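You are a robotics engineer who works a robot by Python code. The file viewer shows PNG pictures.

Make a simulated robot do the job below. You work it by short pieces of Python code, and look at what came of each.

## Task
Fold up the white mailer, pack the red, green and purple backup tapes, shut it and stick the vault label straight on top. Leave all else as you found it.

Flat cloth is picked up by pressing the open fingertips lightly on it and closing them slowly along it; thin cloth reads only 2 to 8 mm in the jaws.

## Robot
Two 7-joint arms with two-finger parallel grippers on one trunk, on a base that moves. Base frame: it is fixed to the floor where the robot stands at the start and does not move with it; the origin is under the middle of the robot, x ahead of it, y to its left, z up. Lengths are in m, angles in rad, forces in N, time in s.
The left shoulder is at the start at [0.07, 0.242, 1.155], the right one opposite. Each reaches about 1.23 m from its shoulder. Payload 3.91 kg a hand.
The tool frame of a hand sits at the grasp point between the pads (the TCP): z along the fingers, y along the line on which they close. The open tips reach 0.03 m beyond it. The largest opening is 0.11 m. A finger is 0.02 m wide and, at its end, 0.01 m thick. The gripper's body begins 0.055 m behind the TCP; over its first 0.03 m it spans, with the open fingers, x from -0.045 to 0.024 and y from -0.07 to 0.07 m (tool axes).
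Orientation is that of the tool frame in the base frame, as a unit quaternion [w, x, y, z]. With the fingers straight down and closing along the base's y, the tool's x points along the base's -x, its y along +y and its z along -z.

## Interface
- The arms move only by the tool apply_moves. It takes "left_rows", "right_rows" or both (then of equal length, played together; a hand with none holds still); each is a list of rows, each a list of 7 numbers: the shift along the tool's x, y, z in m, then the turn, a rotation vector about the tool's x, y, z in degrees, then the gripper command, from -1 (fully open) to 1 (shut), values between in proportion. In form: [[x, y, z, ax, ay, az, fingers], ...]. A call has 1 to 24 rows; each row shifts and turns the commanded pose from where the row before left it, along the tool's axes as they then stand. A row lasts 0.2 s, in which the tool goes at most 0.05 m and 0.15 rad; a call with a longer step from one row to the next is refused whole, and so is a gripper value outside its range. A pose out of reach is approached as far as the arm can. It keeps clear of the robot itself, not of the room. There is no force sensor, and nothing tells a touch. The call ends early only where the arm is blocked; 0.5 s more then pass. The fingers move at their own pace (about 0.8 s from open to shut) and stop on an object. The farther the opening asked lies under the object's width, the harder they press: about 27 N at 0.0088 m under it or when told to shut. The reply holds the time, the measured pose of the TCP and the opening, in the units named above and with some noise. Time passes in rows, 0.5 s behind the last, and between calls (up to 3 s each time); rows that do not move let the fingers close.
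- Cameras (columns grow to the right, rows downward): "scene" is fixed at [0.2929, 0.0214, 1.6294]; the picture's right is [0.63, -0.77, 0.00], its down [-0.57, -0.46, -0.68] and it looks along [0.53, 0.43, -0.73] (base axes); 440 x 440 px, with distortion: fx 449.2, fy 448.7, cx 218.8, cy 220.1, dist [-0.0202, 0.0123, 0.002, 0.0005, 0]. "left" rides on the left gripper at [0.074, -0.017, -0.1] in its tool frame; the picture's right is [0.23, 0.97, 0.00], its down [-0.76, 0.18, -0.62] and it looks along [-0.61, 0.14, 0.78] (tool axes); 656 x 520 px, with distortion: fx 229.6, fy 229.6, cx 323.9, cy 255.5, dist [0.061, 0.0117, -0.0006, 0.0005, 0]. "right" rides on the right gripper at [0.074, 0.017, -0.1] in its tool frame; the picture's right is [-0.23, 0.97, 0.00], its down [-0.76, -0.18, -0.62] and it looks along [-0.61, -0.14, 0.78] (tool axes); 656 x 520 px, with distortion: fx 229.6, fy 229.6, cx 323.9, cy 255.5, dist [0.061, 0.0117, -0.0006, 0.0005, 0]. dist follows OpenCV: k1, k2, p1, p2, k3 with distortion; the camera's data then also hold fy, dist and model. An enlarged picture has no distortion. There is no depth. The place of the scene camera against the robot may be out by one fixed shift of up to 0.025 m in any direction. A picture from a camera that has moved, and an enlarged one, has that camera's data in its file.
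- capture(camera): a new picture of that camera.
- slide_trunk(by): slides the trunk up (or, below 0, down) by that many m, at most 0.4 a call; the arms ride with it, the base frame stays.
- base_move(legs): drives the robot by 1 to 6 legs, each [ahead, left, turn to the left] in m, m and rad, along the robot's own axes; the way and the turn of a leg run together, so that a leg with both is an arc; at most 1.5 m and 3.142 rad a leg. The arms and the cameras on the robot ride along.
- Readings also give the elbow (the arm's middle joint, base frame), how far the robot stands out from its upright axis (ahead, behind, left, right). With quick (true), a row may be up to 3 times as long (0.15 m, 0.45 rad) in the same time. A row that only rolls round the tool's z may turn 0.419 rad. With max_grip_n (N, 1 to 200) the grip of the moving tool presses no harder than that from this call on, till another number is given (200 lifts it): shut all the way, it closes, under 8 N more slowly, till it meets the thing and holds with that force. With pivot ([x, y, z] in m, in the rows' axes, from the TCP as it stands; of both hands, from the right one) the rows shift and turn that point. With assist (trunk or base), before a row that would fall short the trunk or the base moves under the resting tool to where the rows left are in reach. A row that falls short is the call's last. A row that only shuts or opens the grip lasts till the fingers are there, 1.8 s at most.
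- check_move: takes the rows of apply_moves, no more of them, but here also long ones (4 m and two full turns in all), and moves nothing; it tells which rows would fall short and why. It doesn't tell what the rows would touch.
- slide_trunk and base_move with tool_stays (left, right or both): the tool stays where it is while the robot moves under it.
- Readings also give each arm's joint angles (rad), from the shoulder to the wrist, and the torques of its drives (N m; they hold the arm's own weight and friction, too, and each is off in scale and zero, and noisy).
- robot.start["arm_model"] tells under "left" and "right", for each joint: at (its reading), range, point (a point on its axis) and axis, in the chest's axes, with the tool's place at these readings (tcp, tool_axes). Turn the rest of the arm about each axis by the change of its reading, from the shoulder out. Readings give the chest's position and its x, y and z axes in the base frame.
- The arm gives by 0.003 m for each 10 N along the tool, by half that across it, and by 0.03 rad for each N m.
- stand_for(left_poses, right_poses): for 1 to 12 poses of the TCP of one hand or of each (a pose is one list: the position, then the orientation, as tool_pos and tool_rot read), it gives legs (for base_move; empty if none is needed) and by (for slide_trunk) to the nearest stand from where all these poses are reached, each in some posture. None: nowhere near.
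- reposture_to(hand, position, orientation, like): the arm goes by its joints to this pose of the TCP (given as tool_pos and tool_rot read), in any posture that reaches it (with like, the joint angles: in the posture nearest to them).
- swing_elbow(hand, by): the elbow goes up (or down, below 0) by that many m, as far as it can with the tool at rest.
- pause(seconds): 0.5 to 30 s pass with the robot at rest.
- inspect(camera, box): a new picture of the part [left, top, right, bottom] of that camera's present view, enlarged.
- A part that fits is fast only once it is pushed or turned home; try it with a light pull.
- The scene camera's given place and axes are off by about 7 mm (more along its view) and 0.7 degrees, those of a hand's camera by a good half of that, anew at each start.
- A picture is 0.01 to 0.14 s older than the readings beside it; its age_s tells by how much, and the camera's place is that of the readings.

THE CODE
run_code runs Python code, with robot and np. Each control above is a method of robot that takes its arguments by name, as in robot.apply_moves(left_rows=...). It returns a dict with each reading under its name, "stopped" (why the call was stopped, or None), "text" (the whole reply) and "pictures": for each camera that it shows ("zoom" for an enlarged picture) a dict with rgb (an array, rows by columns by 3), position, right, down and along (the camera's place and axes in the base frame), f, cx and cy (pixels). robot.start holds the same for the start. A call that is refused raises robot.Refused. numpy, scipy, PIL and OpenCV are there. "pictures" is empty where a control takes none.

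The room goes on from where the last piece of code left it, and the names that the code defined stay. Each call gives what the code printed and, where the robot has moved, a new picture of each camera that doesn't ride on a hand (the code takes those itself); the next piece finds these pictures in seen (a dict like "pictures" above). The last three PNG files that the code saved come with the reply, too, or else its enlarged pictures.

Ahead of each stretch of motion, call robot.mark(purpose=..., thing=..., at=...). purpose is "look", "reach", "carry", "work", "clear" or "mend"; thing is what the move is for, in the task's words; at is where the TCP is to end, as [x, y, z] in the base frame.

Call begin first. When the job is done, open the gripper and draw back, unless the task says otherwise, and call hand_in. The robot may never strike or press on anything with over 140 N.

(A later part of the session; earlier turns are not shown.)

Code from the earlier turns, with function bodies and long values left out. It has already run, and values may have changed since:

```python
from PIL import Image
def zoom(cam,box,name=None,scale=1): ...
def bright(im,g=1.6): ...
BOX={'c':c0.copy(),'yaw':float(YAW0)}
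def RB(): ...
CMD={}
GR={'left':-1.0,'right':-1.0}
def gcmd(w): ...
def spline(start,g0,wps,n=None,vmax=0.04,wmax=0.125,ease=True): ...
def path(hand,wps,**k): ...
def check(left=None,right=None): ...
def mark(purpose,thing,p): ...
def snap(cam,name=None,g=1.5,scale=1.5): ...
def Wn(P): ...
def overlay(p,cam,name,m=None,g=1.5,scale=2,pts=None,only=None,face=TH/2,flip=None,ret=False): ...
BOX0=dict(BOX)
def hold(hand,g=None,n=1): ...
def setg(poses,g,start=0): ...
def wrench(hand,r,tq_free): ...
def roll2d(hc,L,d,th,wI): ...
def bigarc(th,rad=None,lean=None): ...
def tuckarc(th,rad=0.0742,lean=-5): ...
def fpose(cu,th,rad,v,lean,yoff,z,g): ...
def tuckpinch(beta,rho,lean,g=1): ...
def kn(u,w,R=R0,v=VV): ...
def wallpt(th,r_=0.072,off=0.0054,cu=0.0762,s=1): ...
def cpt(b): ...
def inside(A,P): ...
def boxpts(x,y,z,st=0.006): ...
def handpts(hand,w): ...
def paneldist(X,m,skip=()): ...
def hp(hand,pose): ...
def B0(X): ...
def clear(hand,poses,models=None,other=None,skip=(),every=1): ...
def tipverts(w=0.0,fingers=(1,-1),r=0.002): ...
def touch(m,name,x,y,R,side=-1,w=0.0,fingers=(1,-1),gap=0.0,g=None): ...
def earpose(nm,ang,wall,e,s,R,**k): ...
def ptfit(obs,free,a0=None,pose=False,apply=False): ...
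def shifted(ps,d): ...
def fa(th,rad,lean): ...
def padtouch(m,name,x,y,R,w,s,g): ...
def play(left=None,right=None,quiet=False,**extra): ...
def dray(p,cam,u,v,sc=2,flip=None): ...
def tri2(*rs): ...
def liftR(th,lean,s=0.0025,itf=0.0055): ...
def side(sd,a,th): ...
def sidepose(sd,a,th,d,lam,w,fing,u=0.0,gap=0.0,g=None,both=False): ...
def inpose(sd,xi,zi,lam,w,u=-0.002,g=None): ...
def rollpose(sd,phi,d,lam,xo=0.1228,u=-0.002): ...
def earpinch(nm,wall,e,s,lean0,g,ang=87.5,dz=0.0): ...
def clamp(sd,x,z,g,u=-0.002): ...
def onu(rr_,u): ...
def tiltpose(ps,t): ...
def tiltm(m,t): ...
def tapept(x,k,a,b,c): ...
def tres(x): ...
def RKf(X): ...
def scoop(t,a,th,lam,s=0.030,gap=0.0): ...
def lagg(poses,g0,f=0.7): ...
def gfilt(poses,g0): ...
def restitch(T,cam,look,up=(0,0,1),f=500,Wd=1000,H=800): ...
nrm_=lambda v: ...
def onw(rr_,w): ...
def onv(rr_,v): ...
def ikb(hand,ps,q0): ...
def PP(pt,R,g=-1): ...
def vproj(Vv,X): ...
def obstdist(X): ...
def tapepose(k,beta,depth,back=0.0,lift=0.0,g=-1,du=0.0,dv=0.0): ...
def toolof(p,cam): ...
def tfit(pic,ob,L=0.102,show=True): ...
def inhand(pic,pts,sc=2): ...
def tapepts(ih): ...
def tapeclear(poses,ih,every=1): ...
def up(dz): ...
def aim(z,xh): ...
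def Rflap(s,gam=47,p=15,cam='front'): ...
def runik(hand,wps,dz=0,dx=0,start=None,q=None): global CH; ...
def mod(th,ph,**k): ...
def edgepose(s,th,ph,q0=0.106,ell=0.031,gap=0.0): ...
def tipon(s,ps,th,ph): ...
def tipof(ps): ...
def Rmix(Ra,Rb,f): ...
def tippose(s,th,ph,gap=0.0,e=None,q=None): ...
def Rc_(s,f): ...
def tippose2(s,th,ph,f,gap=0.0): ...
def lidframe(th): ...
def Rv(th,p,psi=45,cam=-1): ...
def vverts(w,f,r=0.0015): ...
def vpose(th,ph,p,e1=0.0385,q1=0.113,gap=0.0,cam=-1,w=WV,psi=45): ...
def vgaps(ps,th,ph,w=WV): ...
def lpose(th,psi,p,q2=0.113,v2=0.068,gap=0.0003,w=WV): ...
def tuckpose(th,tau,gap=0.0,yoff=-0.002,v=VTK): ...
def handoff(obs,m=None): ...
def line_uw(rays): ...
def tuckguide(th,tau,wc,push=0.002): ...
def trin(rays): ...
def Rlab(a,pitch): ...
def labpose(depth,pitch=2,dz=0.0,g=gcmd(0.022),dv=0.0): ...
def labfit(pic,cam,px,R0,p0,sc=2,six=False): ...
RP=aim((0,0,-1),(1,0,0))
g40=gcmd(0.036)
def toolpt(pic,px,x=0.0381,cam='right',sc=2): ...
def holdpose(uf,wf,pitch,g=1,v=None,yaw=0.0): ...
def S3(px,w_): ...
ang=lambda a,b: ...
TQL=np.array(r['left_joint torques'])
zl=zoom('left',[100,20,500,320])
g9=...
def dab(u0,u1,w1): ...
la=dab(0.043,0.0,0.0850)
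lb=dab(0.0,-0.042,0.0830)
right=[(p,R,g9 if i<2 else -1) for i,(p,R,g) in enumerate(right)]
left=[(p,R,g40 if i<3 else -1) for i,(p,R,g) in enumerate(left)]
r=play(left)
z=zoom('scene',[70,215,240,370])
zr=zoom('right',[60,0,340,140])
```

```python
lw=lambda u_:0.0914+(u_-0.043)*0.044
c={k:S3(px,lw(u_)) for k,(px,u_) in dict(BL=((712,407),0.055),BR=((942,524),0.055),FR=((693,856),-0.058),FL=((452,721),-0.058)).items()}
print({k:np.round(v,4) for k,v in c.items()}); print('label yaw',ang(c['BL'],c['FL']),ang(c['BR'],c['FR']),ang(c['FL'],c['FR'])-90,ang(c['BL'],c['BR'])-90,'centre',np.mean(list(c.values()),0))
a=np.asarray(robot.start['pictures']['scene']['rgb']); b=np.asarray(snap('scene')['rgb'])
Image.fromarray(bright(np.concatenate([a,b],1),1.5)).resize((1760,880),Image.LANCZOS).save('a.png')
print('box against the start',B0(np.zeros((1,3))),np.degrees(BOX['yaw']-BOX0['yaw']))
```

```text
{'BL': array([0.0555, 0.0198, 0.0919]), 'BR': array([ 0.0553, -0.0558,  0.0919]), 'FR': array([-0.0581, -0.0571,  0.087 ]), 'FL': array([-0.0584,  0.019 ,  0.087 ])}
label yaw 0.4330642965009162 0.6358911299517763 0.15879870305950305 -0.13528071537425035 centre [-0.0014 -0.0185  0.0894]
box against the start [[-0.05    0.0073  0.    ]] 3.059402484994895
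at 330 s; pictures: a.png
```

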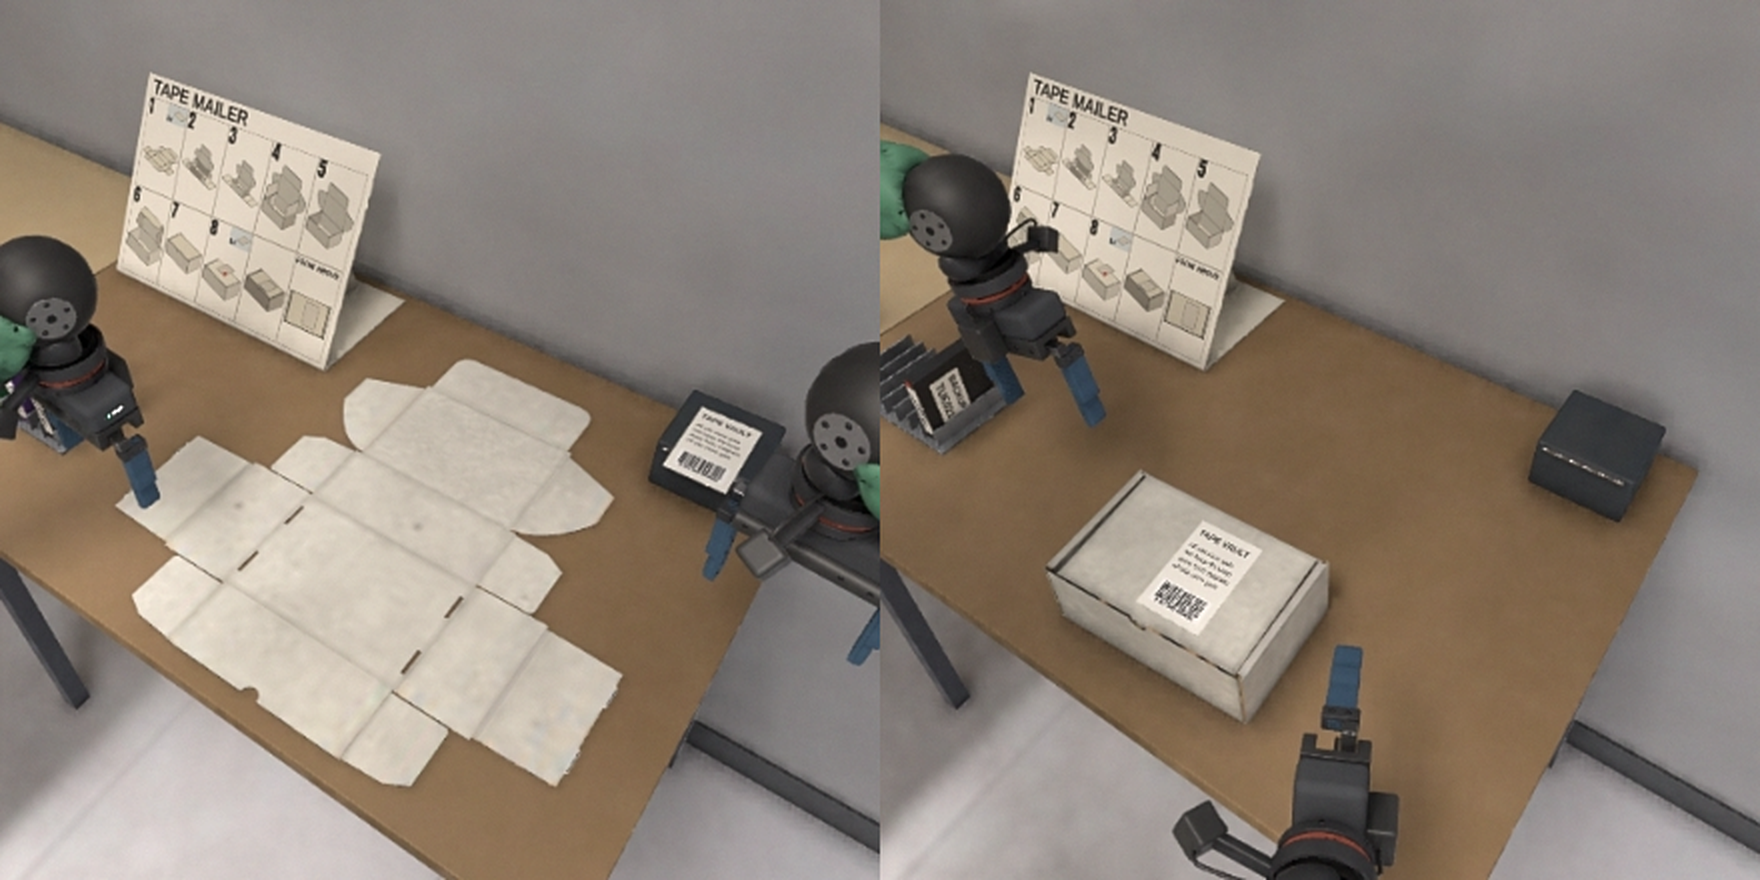

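Request:
hand_in()

```text
Handed in.
```

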